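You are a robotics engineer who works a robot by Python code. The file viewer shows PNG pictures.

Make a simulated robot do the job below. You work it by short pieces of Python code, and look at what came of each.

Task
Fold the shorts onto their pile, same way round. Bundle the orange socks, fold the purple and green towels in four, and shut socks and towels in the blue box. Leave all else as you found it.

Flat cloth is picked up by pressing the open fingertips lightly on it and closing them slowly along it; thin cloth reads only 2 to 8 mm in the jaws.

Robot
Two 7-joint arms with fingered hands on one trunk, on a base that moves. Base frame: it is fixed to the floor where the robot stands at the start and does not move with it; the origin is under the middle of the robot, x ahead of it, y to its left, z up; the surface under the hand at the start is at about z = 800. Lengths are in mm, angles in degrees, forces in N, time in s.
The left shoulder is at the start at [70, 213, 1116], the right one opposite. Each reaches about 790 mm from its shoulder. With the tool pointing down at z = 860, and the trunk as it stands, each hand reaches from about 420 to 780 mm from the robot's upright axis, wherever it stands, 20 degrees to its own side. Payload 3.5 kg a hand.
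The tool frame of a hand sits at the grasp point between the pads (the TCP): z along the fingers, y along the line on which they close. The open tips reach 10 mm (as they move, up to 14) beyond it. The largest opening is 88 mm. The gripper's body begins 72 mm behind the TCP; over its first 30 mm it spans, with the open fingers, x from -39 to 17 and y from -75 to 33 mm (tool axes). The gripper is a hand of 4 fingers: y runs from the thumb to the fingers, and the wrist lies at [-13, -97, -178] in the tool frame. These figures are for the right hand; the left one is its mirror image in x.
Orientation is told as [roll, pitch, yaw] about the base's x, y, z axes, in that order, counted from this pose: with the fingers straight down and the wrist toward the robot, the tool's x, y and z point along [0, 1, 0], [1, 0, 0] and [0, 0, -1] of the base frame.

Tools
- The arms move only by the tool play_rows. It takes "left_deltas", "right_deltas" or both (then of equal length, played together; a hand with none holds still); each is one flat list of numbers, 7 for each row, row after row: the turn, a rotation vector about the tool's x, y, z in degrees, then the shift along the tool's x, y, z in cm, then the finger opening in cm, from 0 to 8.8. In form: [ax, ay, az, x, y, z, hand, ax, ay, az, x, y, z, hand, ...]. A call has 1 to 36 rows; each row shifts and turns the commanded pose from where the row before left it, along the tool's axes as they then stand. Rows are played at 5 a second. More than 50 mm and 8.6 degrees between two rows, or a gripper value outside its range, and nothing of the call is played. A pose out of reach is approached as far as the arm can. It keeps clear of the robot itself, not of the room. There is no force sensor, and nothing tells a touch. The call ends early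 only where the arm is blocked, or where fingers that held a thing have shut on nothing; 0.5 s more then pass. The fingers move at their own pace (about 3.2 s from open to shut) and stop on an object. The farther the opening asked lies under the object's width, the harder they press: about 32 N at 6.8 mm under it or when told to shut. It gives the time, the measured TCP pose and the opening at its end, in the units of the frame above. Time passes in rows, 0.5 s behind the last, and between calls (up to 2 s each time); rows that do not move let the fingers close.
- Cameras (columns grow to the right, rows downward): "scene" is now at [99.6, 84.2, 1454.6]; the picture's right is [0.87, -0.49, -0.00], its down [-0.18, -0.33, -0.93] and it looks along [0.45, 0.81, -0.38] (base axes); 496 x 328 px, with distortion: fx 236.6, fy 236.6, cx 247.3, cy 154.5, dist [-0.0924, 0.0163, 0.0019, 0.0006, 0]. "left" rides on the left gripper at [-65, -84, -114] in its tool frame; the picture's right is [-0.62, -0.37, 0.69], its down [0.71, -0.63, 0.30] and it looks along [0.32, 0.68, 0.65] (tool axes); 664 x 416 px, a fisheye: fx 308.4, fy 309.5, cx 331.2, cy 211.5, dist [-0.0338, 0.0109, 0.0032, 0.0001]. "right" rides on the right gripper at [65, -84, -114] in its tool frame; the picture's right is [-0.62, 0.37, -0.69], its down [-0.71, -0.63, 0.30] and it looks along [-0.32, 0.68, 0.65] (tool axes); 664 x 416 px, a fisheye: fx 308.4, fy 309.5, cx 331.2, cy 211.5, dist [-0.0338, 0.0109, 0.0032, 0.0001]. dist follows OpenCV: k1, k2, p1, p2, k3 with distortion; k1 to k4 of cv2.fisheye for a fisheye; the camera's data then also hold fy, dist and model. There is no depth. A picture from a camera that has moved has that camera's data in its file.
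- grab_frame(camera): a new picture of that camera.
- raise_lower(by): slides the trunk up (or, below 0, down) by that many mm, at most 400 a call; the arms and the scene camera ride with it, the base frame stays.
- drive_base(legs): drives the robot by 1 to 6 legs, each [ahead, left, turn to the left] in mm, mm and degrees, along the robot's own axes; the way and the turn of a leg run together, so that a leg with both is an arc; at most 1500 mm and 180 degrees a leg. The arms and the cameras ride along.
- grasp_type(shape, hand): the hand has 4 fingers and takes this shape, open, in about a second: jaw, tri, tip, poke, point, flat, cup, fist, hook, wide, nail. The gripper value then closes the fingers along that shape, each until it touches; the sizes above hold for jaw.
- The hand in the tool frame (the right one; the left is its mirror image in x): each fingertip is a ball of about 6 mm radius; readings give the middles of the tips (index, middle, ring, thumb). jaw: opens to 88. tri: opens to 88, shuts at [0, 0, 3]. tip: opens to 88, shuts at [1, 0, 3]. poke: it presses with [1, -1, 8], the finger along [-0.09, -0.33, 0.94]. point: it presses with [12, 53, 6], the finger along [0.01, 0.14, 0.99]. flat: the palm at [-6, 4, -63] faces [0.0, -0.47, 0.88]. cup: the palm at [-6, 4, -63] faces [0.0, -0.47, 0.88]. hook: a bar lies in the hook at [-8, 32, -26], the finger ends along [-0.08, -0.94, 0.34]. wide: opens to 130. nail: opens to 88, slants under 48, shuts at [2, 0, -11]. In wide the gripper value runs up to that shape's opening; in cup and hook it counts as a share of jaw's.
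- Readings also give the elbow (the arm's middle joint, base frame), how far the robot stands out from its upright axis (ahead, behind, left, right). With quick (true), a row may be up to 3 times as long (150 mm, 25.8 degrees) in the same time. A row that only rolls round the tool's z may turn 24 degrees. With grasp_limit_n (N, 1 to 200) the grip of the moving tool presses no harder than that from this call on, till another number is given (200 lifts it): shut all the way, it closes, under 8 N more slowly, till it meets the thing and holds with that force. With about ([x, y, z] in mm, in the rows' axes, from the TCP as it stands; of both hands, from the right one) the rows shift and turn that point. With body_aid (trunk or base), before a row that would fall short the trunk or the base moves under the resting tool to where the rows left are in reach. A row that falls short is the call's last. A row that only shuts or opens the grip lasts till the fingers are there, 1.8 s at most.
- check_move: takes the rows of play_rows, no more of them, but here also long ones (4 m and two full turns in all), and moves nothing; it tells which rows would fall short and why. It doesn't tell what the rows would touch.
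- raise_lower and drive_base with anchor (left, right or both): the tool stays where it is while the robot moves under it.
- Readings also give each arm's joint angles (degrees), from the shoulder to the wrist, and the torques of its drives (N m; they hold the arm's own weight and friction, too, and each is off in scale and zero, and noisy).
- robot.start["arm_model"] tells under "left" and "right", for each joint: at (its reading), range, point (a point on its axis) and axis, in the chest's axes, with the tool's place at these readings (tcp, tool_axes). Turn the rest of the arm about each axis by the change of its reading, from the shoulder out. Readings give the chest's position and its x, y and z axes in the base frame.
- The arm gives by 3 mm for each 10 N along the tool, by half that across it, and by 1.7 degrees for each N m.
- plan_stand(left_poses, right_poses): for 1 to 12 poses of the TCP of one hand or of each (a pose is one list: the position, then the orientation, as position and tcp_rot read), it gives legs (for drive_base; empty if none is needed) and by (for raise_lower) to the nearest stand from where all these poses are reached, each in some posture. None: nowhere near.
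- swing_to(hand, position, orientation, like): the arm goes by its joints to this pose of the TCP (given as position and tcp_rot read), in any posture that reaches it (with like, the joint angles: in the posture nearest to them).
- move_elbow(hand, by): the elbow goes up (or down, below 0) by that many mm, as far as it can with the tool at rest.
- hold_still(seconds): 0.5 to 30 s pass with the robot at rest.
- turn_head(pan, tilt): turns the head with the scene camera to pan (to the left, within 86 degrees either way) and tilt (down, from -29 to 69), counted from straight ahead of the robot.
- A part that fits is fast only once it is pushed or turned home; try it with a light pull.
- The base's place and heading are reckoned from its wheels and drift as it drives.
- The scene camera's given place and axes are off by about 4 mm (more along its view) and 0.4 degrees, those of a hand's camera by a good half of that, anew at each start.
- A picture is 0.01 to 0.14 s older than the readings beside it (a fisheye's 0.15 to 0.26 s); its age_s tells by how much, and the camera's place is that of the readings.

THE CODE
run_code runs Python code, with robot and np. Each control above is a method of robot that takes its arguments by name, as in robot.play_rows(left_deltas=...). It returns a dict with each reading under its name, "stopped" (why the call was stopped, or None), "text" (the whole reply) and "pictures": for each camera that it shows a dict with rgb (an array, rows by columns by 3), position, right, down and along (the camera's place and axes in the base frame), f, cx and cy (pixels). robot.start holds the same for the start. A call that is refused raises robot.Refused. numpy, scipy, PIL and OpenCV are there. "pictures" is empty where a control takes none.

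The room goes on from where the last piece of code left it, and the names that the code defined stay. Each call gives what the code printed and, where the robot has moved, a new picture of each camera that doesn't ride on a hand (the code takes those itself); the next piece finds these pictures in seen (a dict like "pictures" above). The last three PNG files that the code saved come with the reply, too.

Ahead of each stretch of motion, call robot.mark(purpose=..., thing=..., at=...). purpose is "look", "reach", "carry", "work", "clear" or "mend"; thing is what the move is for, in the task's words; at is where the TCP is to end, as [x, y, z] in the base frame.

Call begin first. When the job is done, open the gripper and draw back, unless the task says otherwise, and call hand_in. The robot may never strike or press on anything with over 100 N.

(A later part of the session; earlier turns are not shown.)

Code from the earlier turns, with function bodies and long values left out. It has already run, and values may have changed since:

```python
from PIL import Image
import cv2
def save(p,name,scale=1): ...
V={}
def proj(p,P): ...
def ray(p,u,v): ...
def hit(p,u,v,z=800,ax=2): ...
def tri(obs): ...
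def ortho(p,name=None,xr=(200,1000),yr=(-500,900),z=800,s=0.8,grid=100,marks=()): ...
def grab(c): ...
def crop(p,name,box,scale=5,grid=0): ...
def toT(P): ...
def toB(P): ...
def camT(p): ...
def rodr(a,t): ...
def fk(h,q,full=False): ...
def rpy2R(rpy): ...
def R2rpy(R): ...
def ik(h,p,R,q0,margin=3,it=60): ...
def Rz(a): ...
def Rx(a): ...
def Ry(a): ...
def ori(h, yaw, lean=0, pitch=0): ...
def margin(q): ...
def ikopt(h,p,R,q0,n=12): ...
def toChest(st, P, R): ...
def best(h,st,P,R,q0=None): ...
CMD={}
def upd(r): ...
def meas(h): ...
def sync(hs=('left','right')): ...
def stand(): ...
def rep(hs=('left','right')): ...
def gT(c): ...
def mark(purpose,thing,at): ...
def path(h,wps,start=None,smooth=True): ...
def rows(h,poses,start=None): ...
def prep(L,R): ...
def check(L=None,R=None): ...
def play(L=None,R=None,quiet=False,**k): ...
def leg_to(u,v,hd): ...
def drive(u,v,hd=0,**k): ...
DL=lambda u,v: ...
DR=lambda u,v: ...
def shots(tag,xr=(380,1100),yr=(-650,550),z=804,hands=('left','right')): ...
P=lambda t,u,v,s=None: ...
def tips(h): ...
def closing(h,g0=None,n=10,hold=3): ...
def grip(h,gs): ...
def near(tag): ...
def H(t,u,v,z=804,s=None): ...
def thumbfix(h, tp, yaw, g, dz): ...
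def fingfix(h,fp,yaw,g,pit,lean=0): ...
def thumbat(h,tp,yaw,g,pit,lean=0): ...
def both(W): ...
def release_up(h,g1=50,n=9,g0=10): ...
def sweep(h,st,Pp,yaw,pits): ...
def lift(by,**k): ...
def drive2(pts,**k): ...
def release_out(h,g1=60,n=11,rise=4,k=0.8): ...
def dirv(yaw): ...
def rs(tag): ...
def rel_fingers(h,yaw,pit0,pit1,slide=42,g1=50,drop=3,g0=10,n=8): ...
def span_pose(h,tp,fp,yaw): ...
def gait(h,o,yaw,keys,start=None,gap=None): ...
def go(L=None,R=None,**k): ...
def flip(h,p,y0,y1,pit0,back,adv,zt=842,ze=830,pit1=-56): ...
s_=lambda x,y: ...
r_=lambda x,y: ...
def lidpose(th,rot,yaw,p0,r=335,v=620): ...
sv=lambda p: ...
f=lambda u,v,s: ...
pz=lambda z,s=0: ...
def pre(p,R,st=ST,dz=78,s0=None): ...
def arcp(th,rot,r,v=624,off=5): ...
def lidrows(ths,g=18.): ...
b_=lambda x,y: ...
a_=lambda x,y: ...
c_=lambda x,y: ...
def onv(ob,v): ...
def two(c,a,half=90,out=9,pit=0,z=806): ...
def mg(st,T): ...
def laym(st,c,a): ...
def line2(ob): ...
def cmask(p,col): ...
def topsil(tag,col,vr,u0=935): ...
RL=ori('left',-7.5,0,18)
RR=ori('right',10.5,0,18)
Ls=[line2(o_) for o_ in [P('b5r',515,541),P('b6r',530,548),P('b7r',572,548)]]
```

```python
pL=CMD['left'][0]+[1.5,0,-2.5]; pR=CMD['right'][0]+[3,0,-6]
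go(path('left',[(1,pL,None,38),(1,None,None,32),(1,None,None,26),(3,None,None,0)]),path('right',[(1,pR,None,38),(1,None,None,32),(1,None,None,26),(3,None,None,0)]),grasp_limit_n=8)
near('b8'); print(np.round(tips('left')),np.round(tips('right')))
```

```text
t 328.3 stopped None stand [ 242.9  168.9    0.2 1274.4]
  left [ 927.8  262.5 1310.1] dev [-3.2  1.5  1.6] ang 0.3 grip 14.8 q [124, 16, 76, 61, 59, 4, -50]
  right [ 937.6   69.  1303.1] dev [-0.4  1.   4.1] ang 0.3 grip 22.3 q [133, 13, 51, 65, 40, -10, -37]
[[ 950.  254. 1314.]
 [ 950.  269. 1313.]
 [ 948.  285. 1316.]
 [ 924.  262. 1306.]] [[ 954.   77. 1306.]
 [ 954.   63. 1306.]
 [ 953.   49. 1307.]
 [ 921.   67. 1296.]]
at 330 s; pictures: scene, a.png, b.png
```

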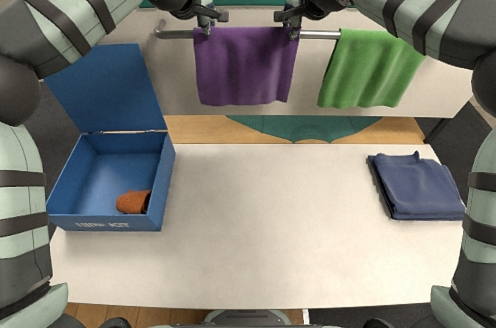

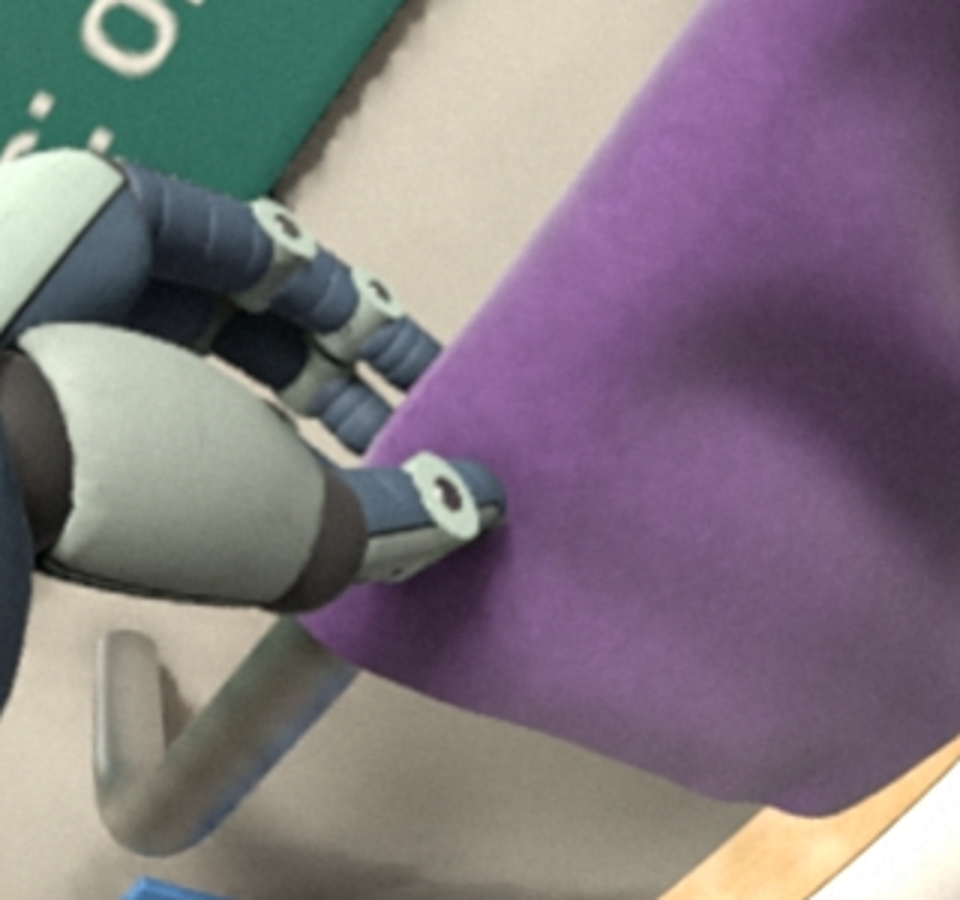

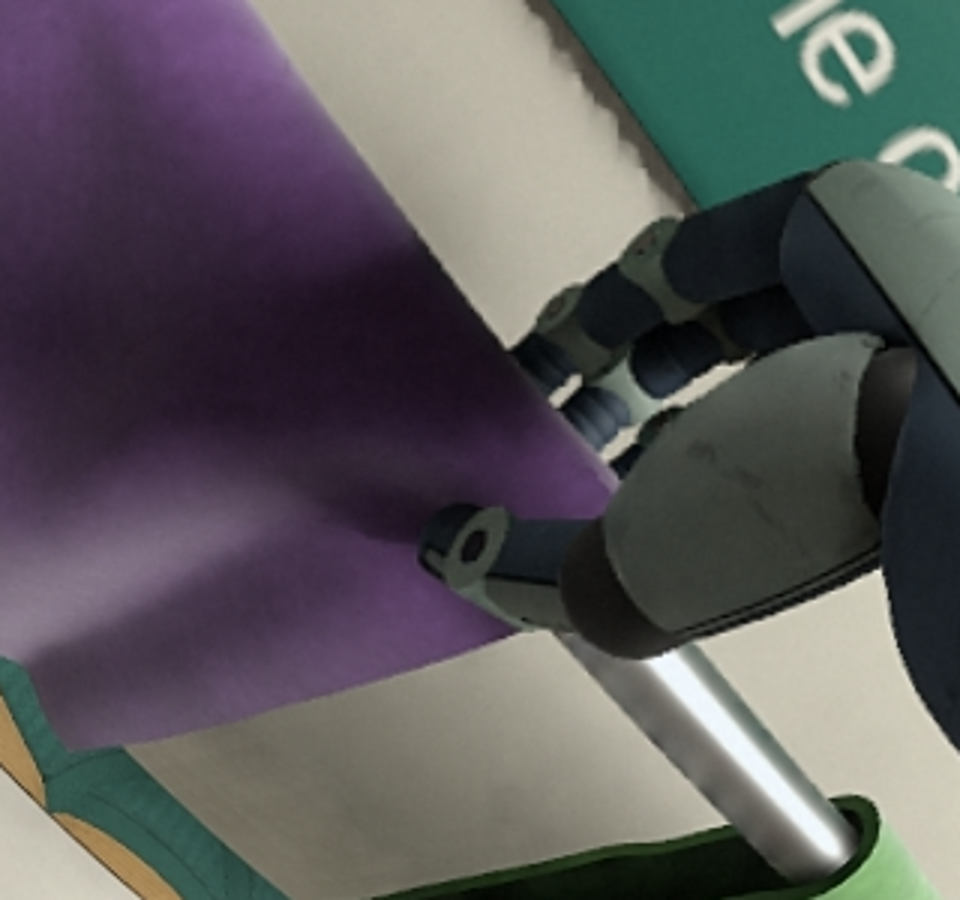

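```python
mark('carry','purple towel',[850,165,1540])
pL=CMD['left'][0]; pR=CMD['right'][0]
Ll=[(pL+np.array([-.15,0,1])*d_,RL,0.) for d_ in np.linspace(1.5,19,11)]; Lr=[(pR+np.array([-.25,0,1])*d_,RR,0.) for d_ in np.linspace(3,24,11)]
go(Ll,Lr)
near('b9'); print(np.round(tips('left')),np.round(tips('right')))
```

```text
t 333.3 stopped None stand [ 242.9  168.9    0.2 1274.2]
  left [ 926.6  263.  1325.6] dev [-1.5  2.  -1.9] ang 0.0 grip 8.8 q [126, 15, 76, 59, 60, 2, -50]
  right [ 932.1   69.6 1326.4] dev [0.1 1.6 3.4] ang 0.1 grip 9.5 q [136, 12, 51, 63, 41, -13, -37]
[[ 945.  256. 1329.]
 [ 945.  269. 1328.]
 [ 942.  285. 1330.]
 [ 930.  261. 1326.]] [[ 942.   76. 1327.]
 [ 945.   62. 1327.]
 [ 941.   48. 1329.]
 [ 925.   70. 1323.]]
at 335 s; pictures: scene, a.png, b.png
```

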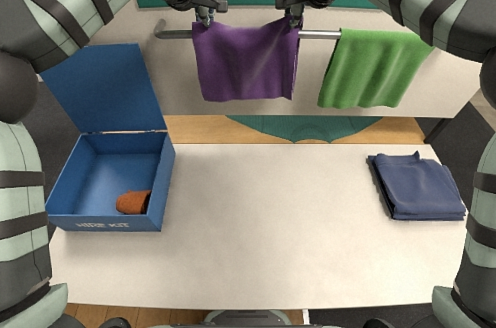

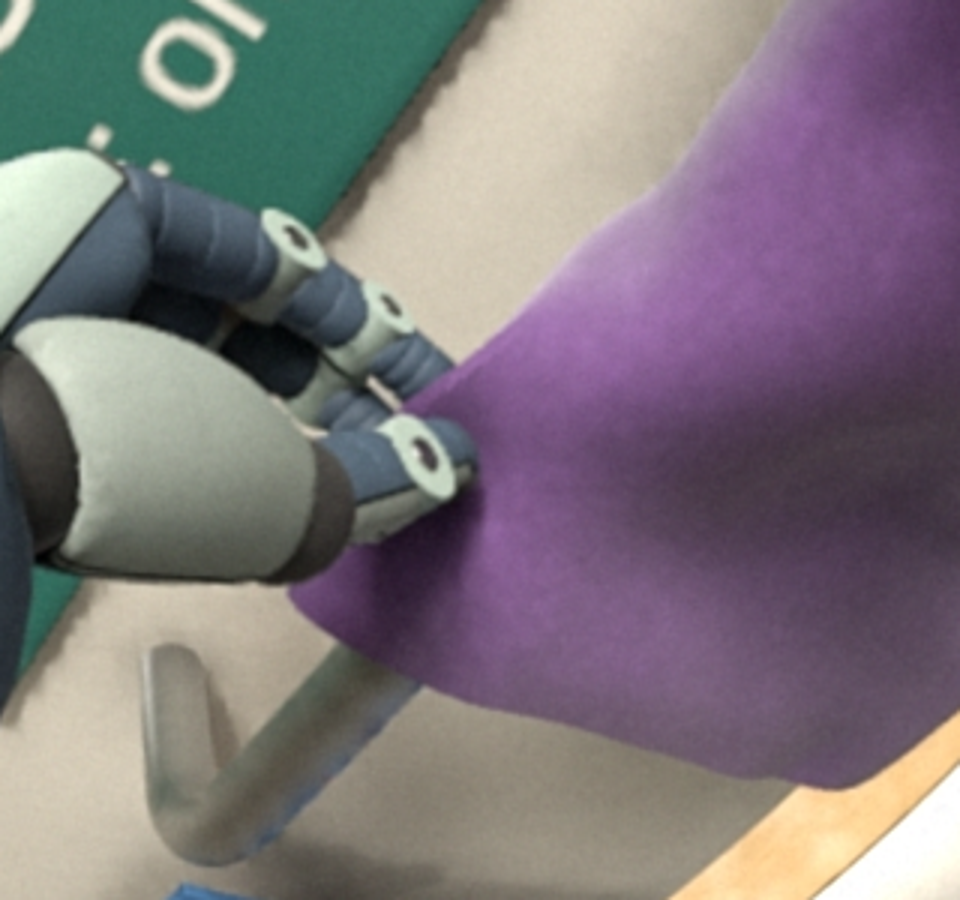

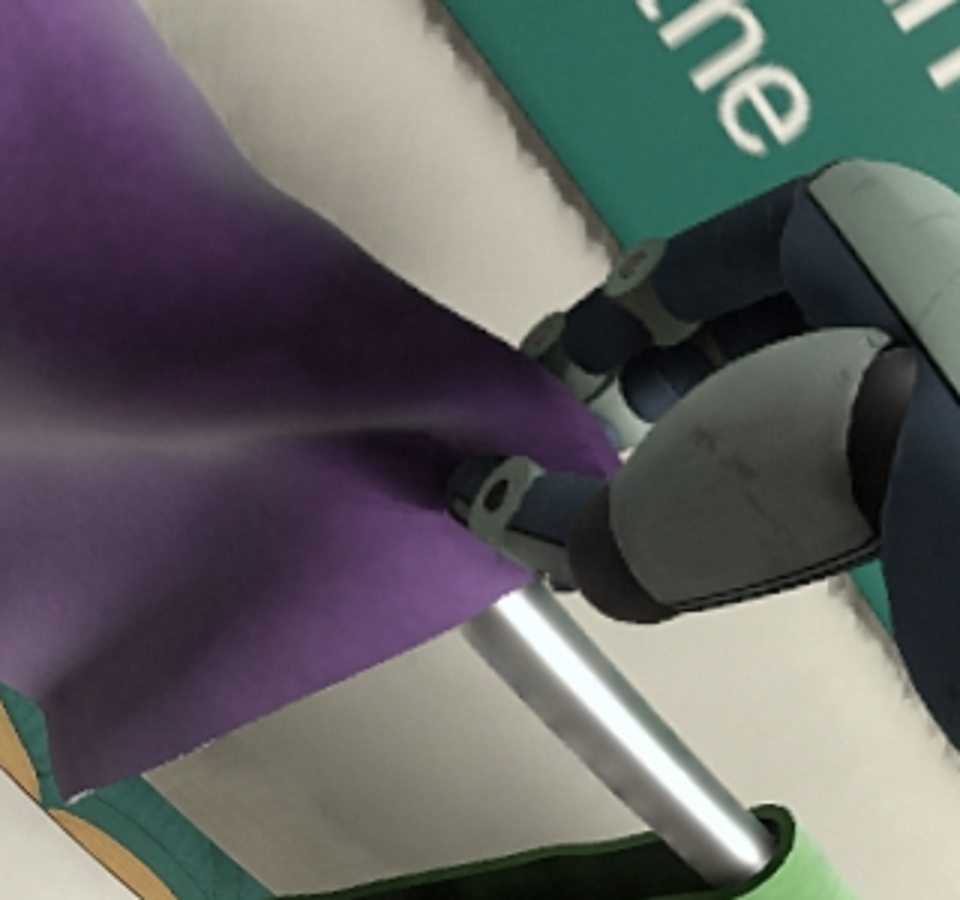

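```python
def pair(wps,du=0,dz=0,half=None):
    """wps: (n,(u,v),yaw,z,pitch,half)"""
    LL=[];LR=[]
    for n,c,a,z_,p_,hf in wps:
        T_=two(c,a,hf,9,p_,z_); LL.append((n,T_['left'][0]+OFF['left'],T_['left'][1],None)); LR.append((n,T_['right'][0]+OFF['right'],T_['right'][1],None))
    return path('left',LL),path('right',LR)
OFF={'left':np.array([0,0,2.]),'right':np.array([0,0,1.])}
Ll,Lr=pair([(3,(928,165),1.5,1375,20,99),(4,(915,165),1.5,1480,27,100),(3,(888,165),1.5,1545,32,100),(3,(815,165),1.5,1555,33,100)])
go(Ll,Lr)
shots('c0')
```

```text
t 338.7 stopped None stand [ 242.9  168.9    0.2 1274.4]
  left [ 807.5  266.6 1556.6] dev [-4.9  1.7 -0.4] ang 0.3 grip 7.7 q [151, 16, 84, 58, 73, -2, -50]
  right [ 815.    66.1 1561.1] dev [-2.6  1.   5.1] ang 0.1 grip 8.8 q [161, 14, 57, 63, 52, -21, -38]
at 341 s; pictures: scene, a.png, b.png, c.png
```

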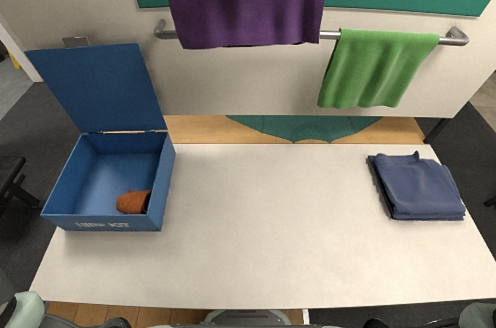

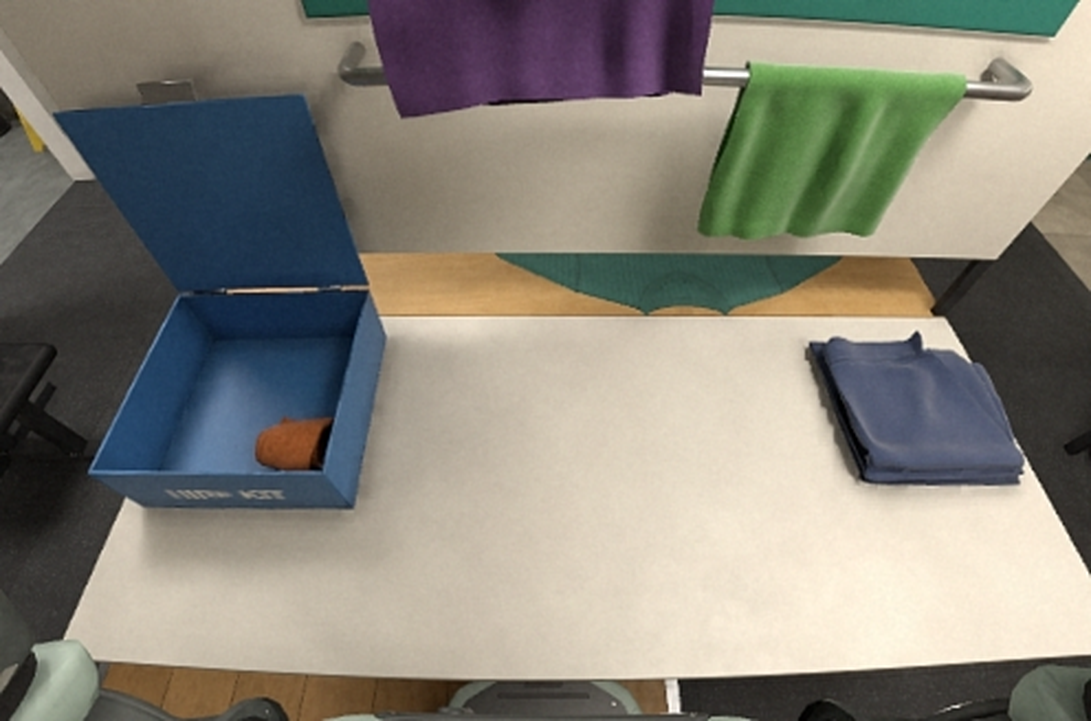

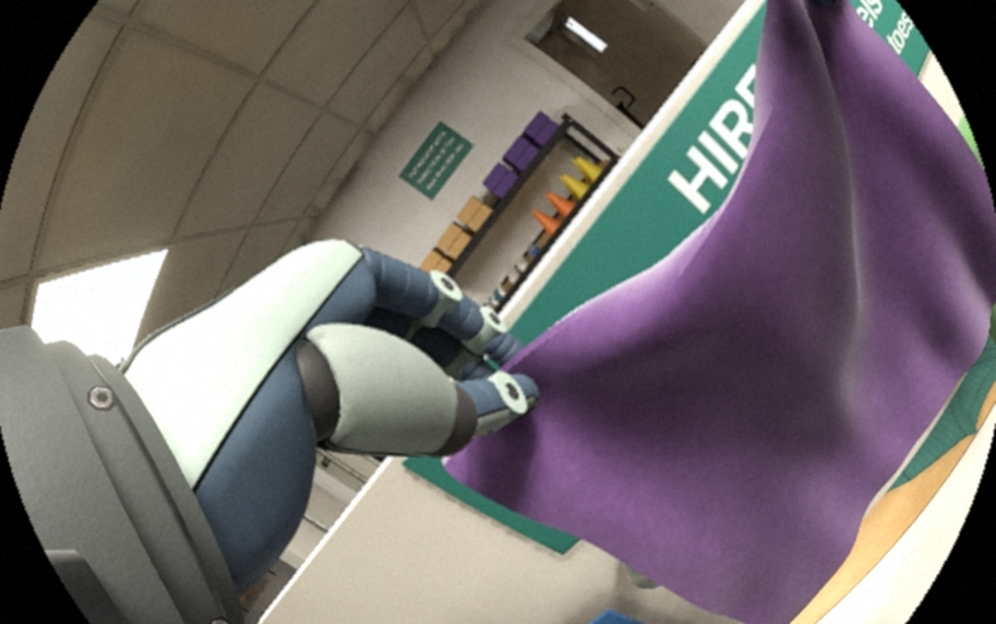

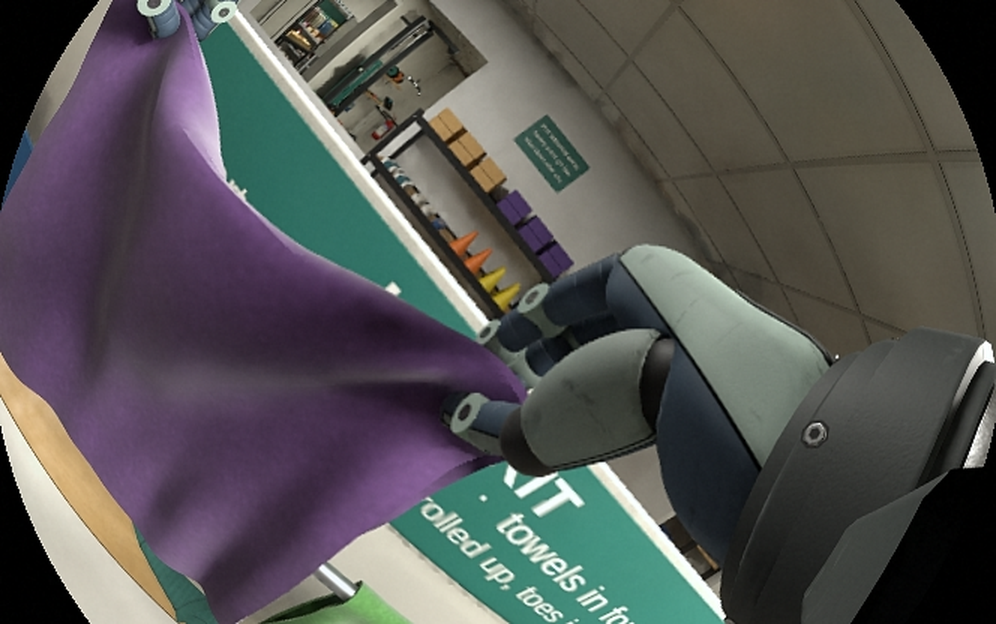

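```python
print('sag',tri([P('c0l',700,232),P('c0r',262,216)]), 'bottom',tri([P('c0',700,95),P('c0r',222,623)]))
AL=25; CT=np.array([675,200,0.])
ct=lambda s:(CT+s*dirv(AL))[:2]
mark('work','purple towel',[*ct(-125),815])
drive(100,105,5)
print([CMD[h][0] for h in CMD])
Ll,Lr=pair([(6,ct(40),12,1380,30,102),(8,ct(125),AL,1100,25,103)])
go(Ll,Lr)
shots('c1')
```

```text
sag (array([ 848.5,  174.5, 1527.9]), [0.9, 0.9]) bottom (array([ 804.3,   37.9, 1353.4]), [5.2, 5.2])
t 343.7 stopped None stand [  90.7  104.2    4.9 1274.3]
  left [ 648.5  247.2 1557.3] dev [-4.9  1.7 -0.4] ang 0.0 grip 7.7 q [151, 16, 84, 58, 73, -2, -50]
  right [ 672.7   47.8 1562. ] dev [-2.6  1.   5.1] ang 0.0 grip 8.8 q [161, 14, 57, 63, 52, -21, -38]
[array([ 653.4,  245.6, 1557.7]), array([ 675.3,   46.8, 1556.9])]
t 348.5 stopped None stand [  90.8  104.2    5.  1274.2]
  left [ 741.3  349.3 1100. ] dev [-3.4  3.1 -2. ] ang 0.3 grip 7.7 q [107, 33, 66, 93, 48, 44, -29]
  right [ 834.   161.6 1103.1] dev [2.2 2.1 2.1] ang 0.2 grip 8.8 q [105, 6, 46, 55, 7, 0, -48]
at 349 s; pictures: scene, a.png, b.png, c.png
```

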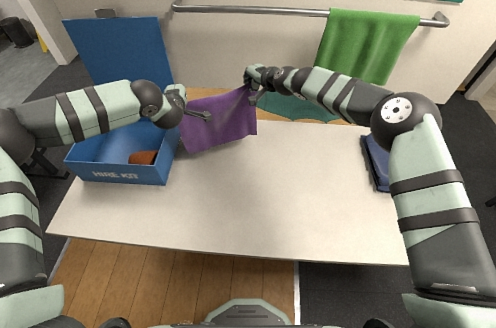

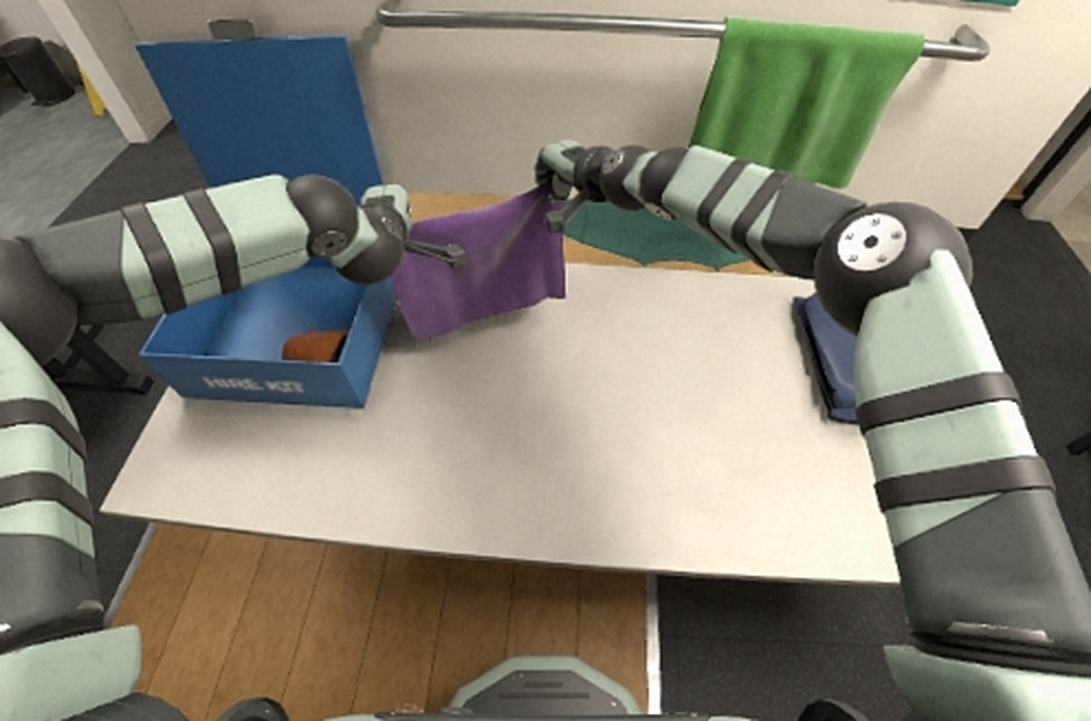

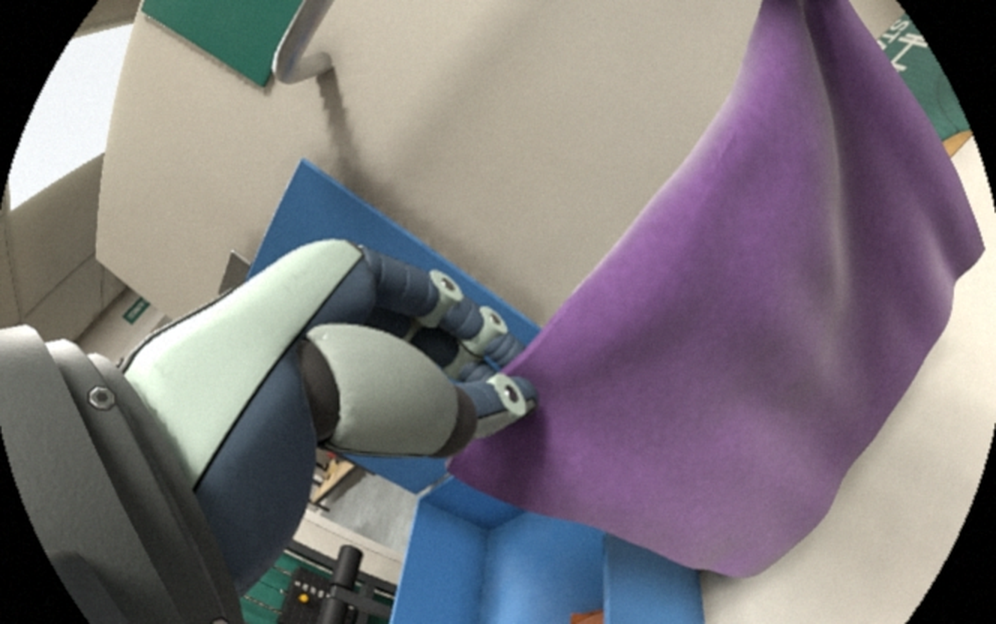

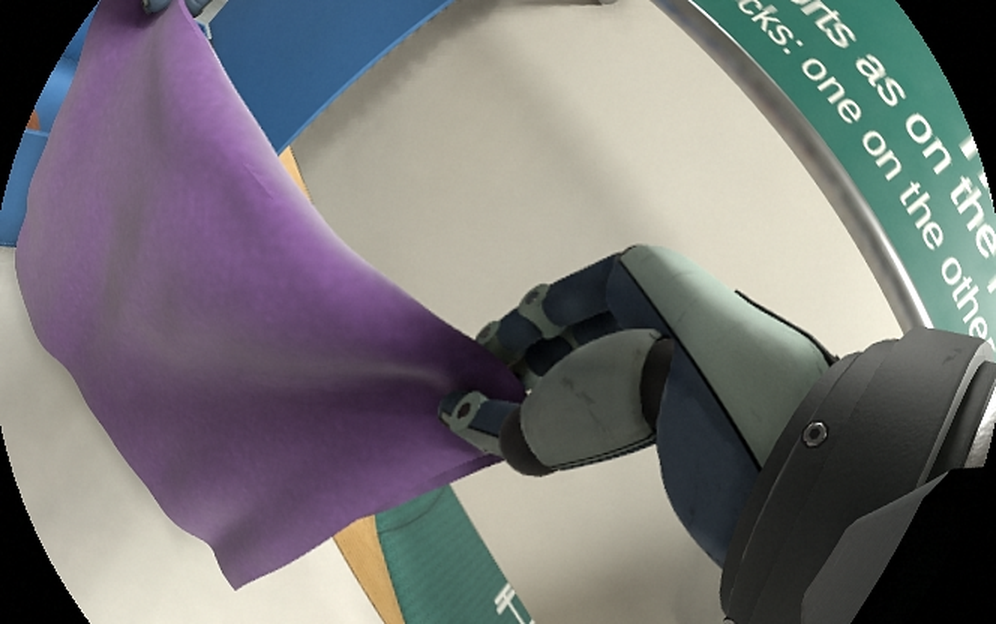

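```python
A='c1'
print('RB',tri([P(A,565,298),P(A+'l',985,250),P(A+'r',237,590)]),'LB',tri([P(A,418,339),P(A+'l',745,577),P(A+'r',17,265)]))
print('sag',tri([P(A,497,205),P(A+'l',700,140),P(A+'r',325,222)]))
print(np.round(tips('left')),np.round(tips('right')))
```

```text
RB (array([832.3, 131.7, 900. ]), [3.2, 0.5, 2.7]) LB (array([735.3, 372.3, 885.8]), [3.9, 4.3, 1.6])
sag (array([ 827.9,  245.2, 1090. ]), [12.6, 7.9, 6.4])
[[ 761.  350. 1105.]
 [ 755.  363. 1105.]
 [ 746.  374. 1105.]
 [ 744.  349. 1100.]] [[ 840.  171. 1104.]
 [ 847.  158. 1105.]
 [ 850.  145. 1105.]
 [ 828.  160. 1099.]]
at 349 s; pictures: none, as the robot has not moved
```

```python
Ll,Lr=pair([(3,ct(118),AL,1035,25,104),(2,ct(90),AL,992,27,104),(4,ct(5),AL,915,31,104),(4,ct(-80),AL,845,35,104),(3,ct(-118),AL,817,36,104)])
go(Ll,Lr)
shots('c2')
```

```text
t 353.7 stopped None stand [  90.8  104.2    5.  1275.1]
  left [523.1 247.  816.5] dev [-1.   2.6 -2.5] ang 0.3 grip 7.7 q [66, 10, 39, 96, 19, 102, -16]
  right [613.6  58.8 821.2] dev [1.6 2.9 3.2] ang 0.2 grip 8.8 q [68, 20, 22, 78, -62, 38, -90]
at 354 s; pictures: scene, a.png, b.png, c.png
```

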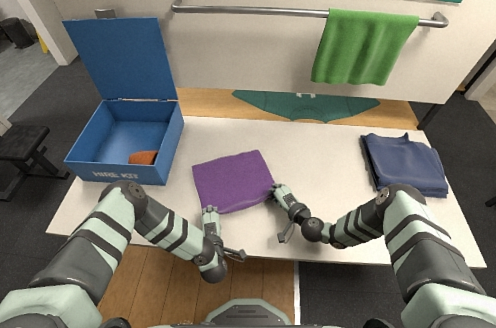

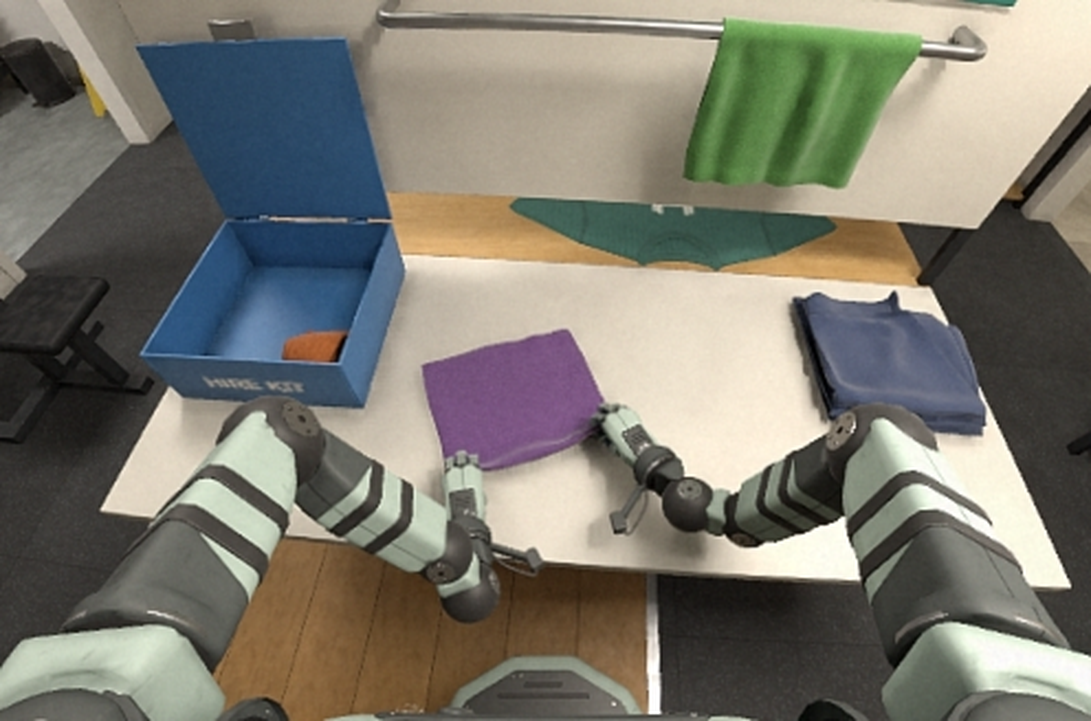

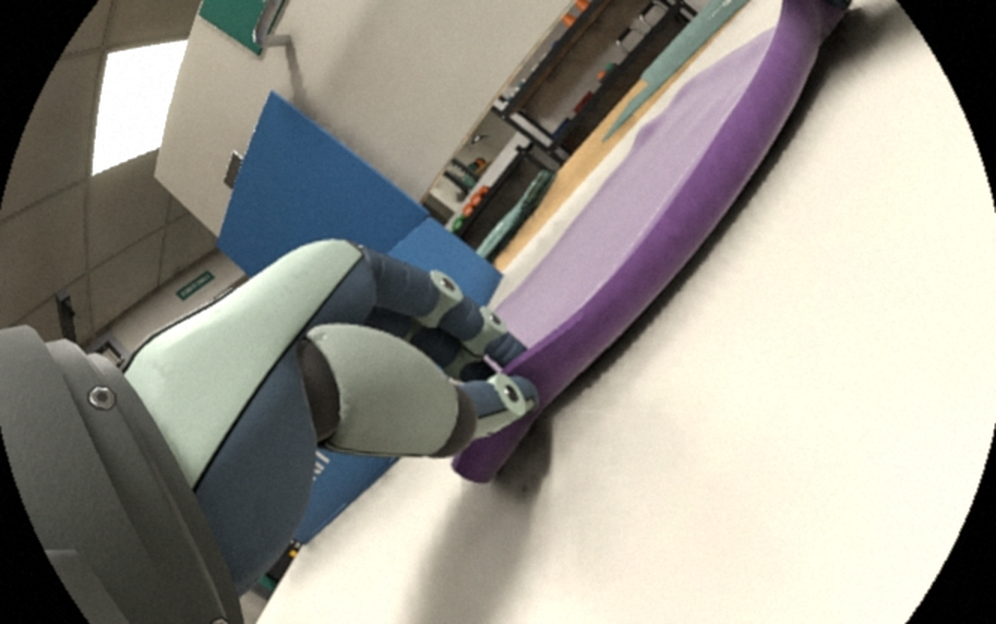

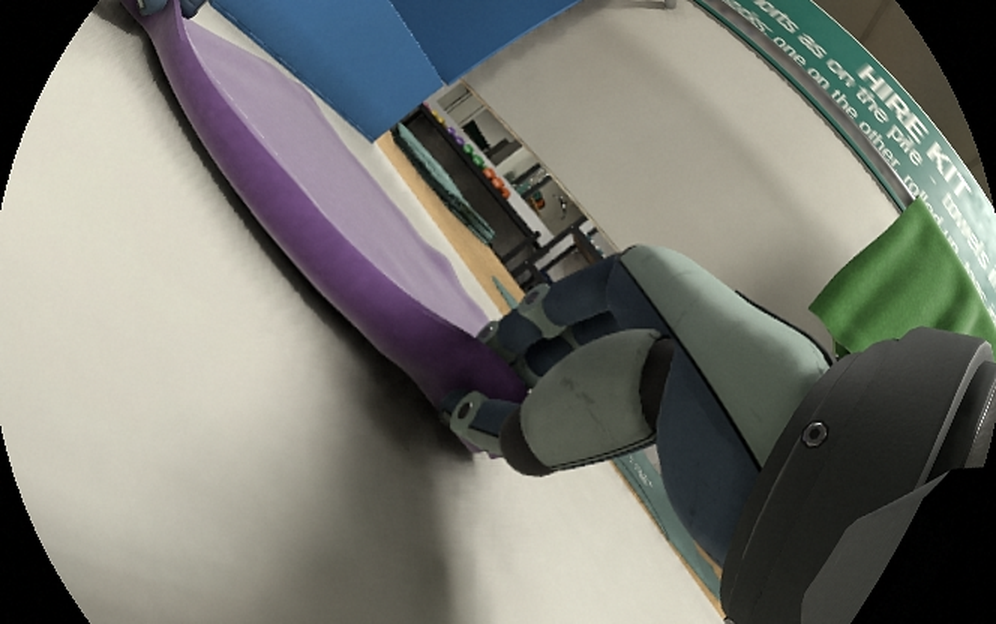

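```python
mark('clear','purple towel',[*ct(-150),880])
def letgo(back=42,g1=40,up=60):
    out=[]
    for h in ('left','right'):
        r1=release_up(h,g1,6,10); p_,R_,g_=r1[-1]; dv=R_[:,1].copy(); dv[2]=0; dv/=np.linalg.norm(dv)
        r2=path(h,[(3,p_-dv*back*.75+[0,0,4],None,g1),(3,p_-dv*back+[0,0,up],None,g1+8)],start=r1[-1]); out.append(r1+r2)
    return out
Ll,Lr=letgo()
print([(p_.round().tolist(),round(g_)) for p_,R_,g_ in Ll])
check(Ll,Lr)
```

```text
[([526.0, 245.0, 820.0], 15), ([527.0, 245.0, 821.0], 20), ([529.0, 246.0, 823.0], 25), ([531.0, 246.0, 824.0], 30), ([532.0, 247.0, 825.0], 35), ([534.0, 247.0, 826.0], 40), ([527.0, 245.0, 827.0], 40), ([514.0, 241.0, 828.0], 40), ([504.0, 239.0, 830.0], 40), ([499.0, 237.0, 846.0], 48), ([495.0, 236.0, 873.0], 48), ([494.0, 236.0, 886.0], 48)]
left n 12 max step 27 mm 0.0 deg
right n 12 max step 27 mm 0.0 deg
every row is in reach
left fingertips at the last pose, as now bent (base frame): [[367.0, 427.0, 892.0], [357.0, 436.0, 891.0], [344.0, 444.0, 891.0], [353.0, 422.0, 885.0]]
right fingertips at the last pose, as now bent (base frame): [[519.0, 289.0, 892.0], [532.0, 281.0, 891.0], [540.0, 270.0, 891.0], [514.0, 275.0, 884.0]]
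at 354 s; pictures: scene
```

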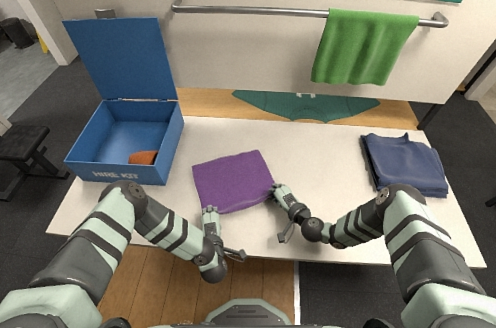

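```python
go(Ll,Lr)
shots('c3'); ortho(V['c3'],'a.png',xr=(450,900),yr=(-30,430),z=806,s=2,grid=50)
```

```text
t 356.6 stopped None stand [  90.8  104.2    5.  1275. ]
  left [493.  238.5 883.9] dev [-0.6  2.9 -2.6] ang 0.2 grip 46.6 q [70, 18, 46, 114, 19, 113, -24]
  right [587.5  40.1 888.7] dev [1.7 2.  3.2] ang 0.4 grip 45.7 q [79, 26, 18, 101, -71, 40, -103]
at 357 s; pictures: scene, b.png, c.png, a.png
```

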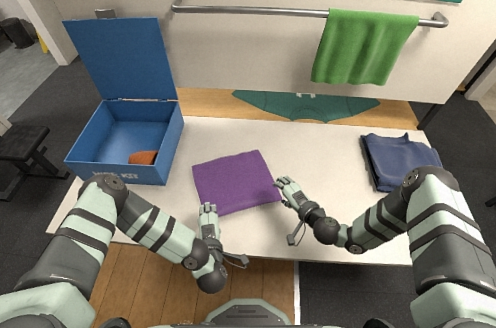

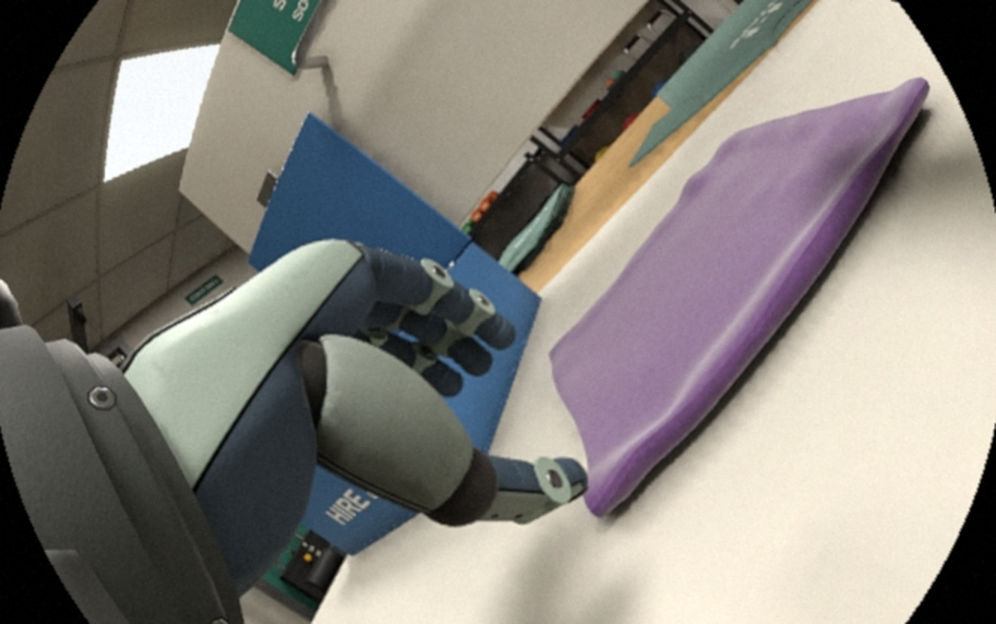

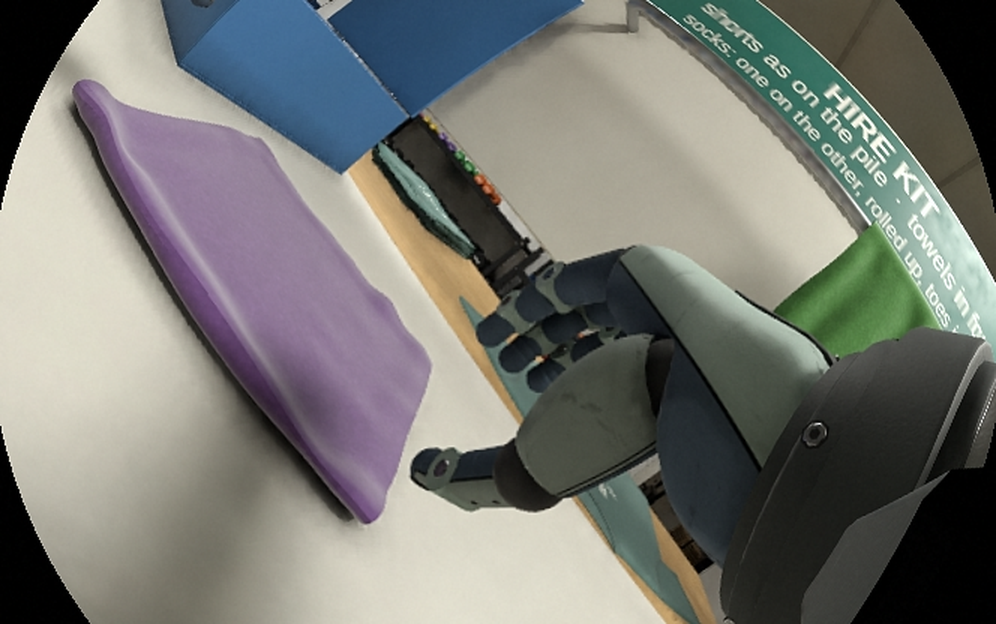

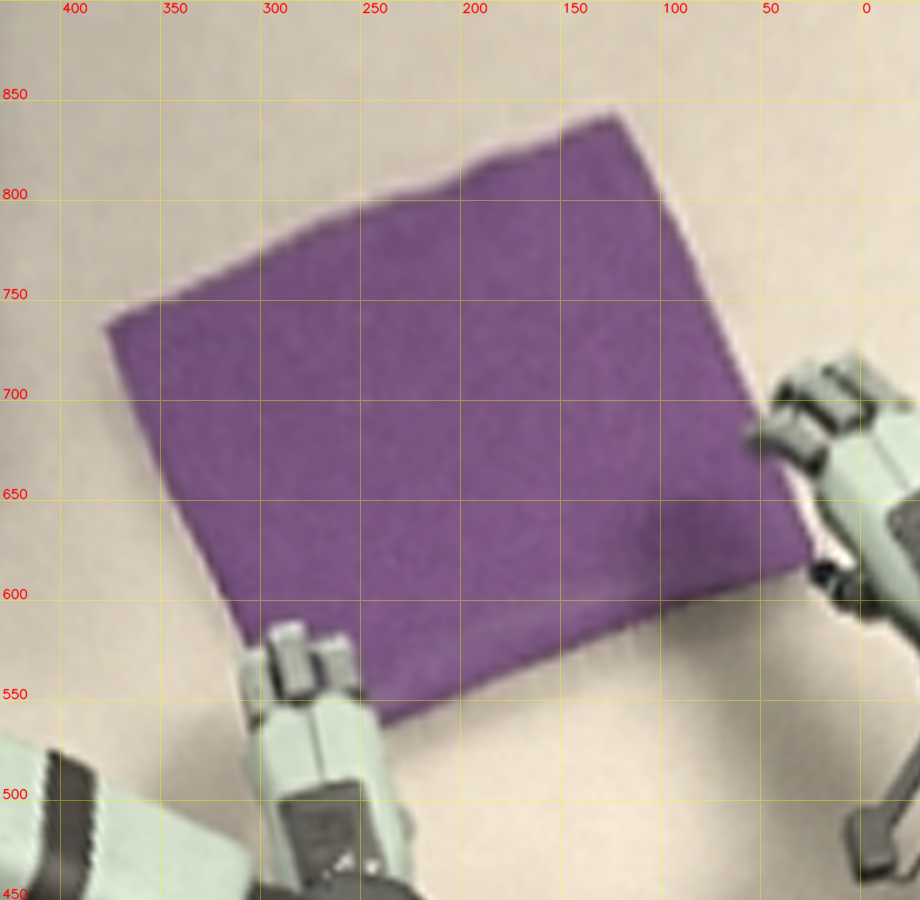

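```python
STB=(238,462,-18); CT=np.array([678,201,0.]); BE=-67
mark('reach','purple towel',[CT[0],CT[1],810])
T_=two(CT,BE,90,12,3,905)
(pl,Rl),(pr,Rr2)=[pre(*T_[h],st=STB,dz=0) for h in ('left','right')]
print(pl,pr)
Ll=path('left',[(11,pl,Rl,62)]); Lr=path('right',[(11,pr,Rr2,62)])
check(Ll,Lr)
```

```text
[660.3 100.6 905. ] [535.3 -28.9 905. ]
left n 11 max step 29 mm 7.1 deg
right n 11 max step 12 mm 6.6 deg
every row is in reach
left fingertips at the last pose, as now bent (base frame): [[582.0, 345.0, 901.0], [589.0, 357.0, 901.0], [596.0, 369.0, 904.0], [533.0, 381.0, 898.0]]
right fingertips at the last pose, as now bent (base frame): [[531.0, 197.0, 907.0], [529.0, 182.0, 907.0], [527.0, 170.0, 910.0], [470.0, 199.0, 904.0]]
at 357 s; pictures: scene
```

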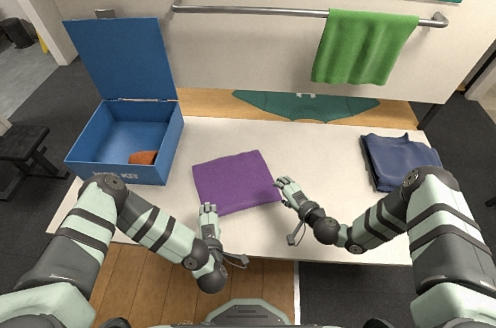

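```python
go(Ll,Lr)
drive(*STB)
shots('c4'); ortho(V['c4'],'a.png',xr=(450,900),yr=(-30,430),z=806,s=2,grid=50)
```

```text
t 359.3 stopped None stand [  90.9  104.1    5.  1274.2]
  left [659.5 103.2 901.7] dev [-0.9  2.6 -3.3] ang 0.4 grip 62.3 q [100, -11, 10, 67, -22, -5, -43]
  right [536.8 -27.  908.4] dev [1.6 1.9 3.4] ang 0.2 grip 60.1 q [45, 39, 91, 119, -41, 107, -105]
t 362.2 stopped None stand [ 244.2  455.8  -19.2 1274.2]
  left [763.9 227.7 902.1] dev [-0.9  2.6 -3.3] ang 0.0 grip 62.3 q [100, -11, 10, 67, -22, -5, -42]
  right [598.4 160.5 908.6] dev [1.6 1.9 3.4] ang 0.0 grip 60.1 q [45, 39, 91, 119, -41, 107, -105]
at 362 s; pictures: scene, b.png, c.png, a.png
```

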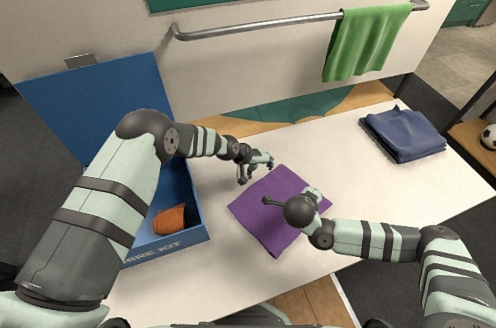

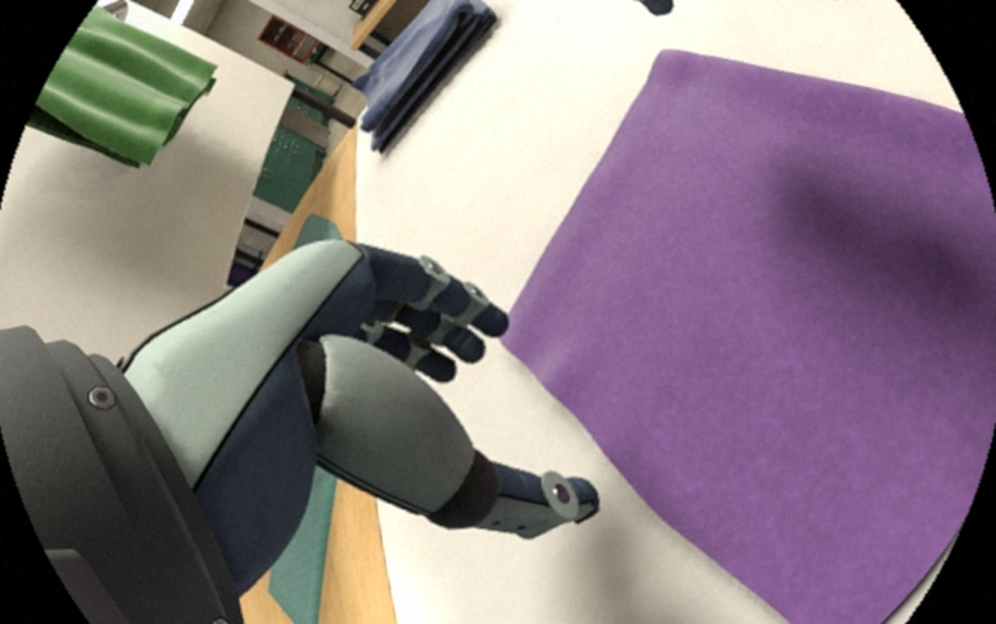

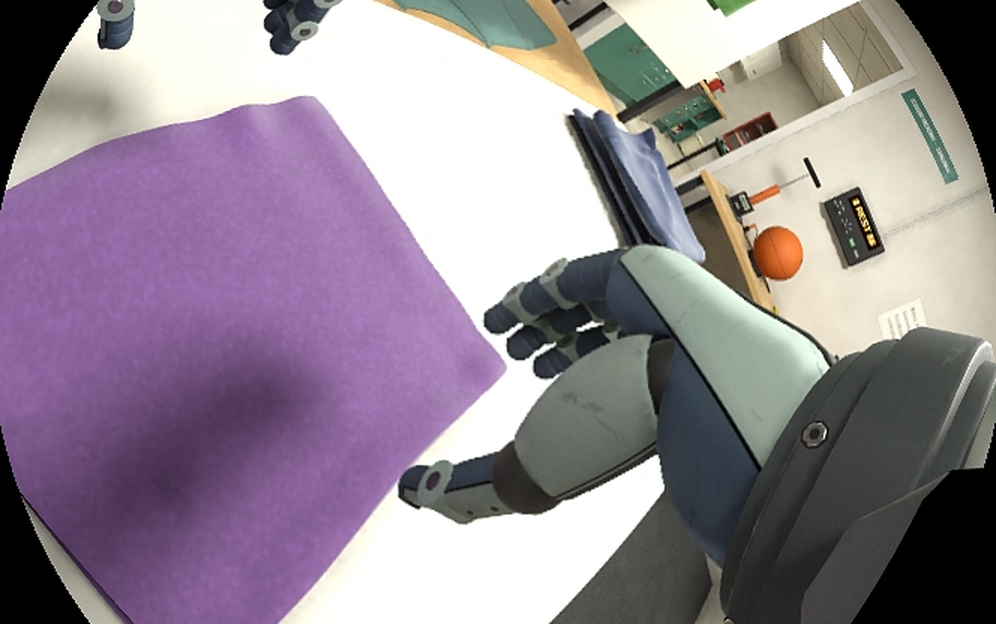

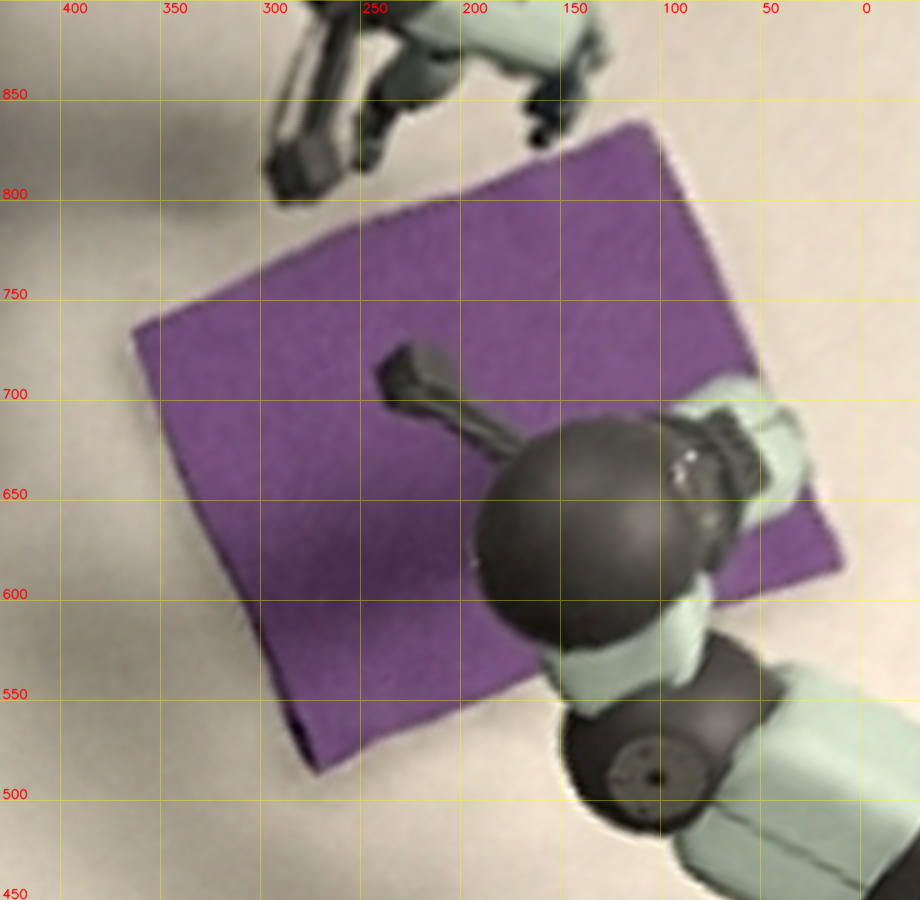

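```python
ia=ortho(V['c4l'],None,xr=(470,880),yr=(-30,400),z=806,s=1.5,grid=50); ib=ortho(V['c4r'],None,xr=(470,880),yr=(-30,400),z=806,s=1.5,grid=50)
Image.fromarray(np.hstack([ia,ib])).save('a.png')
def prof(tag,col,c,a,ss,z=806):
    """extent across (along a+90) at stations s along a"""
    p=V[tag]; m=cv2.morphologyEx(cmask(p,col).astype(np.uint8),cv2.MORPH_OPEN,np.ones((3,3),np.uint8)).astype(np.float32); out=[]
    for s in ss:
        ts=np.arange(-200,200,.5); X=np.array([c[0],c[1],z])+s*dirv(a)+ts[:,None]*dirv(a+90); uv=proj(p,X).astype(np.float32)
        val=cv2.remap(m,uv[:,:1],uv[:,1:],cv2.INTER_LINEAR).ravel()>.5
        out.append((s,float(ts[val].min()),float(ts[val].max())) if val.any() else (s,None,None))
    return out
CT=np.array([676,188,0.])
for t_ in ('c4','c4l','c4r'):
    print(t_,'across',prof(t_,'purple',CT,23,(-100,-85,0,85,100))); print('   along',prof(t_,'purple',CT,-67,(-30,0,30)))
```

```text
c4 across [(-100, -141.5, 142.0), (-85, 21.5, 142.5), (0, -138.5, 142.5), (85, -139.0, 140.0), (100, -137.5, 140.5)]
   along [(-30, -113.5, 126.5), (0, -10.0, 124.0), (30, -3.5, 121.0)]
c4l across [(-100, -145.5, 95.5), (-85, -146.5, 103.5), (0, -145.0, 137.5), (85, -139.0, 146.5), (100, -132.5, 132.0)]
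   along [(-30, -132.5, 119.5), (0, -132.0, 118.0), (30, -131.0, 114.5)]
c4r across [(-100, -129.5, 114.5), (-85, -128.5, 130.5), (0, -128.0, 143.5), (85, -122.0, 104.0), (100, -115.0, 98.5)]
   along [(-30, -120.0, 118.5), (0, -118.5, 116.5), (30, -119.0, 113.0)]
at 362 s; pictures: a.png
```

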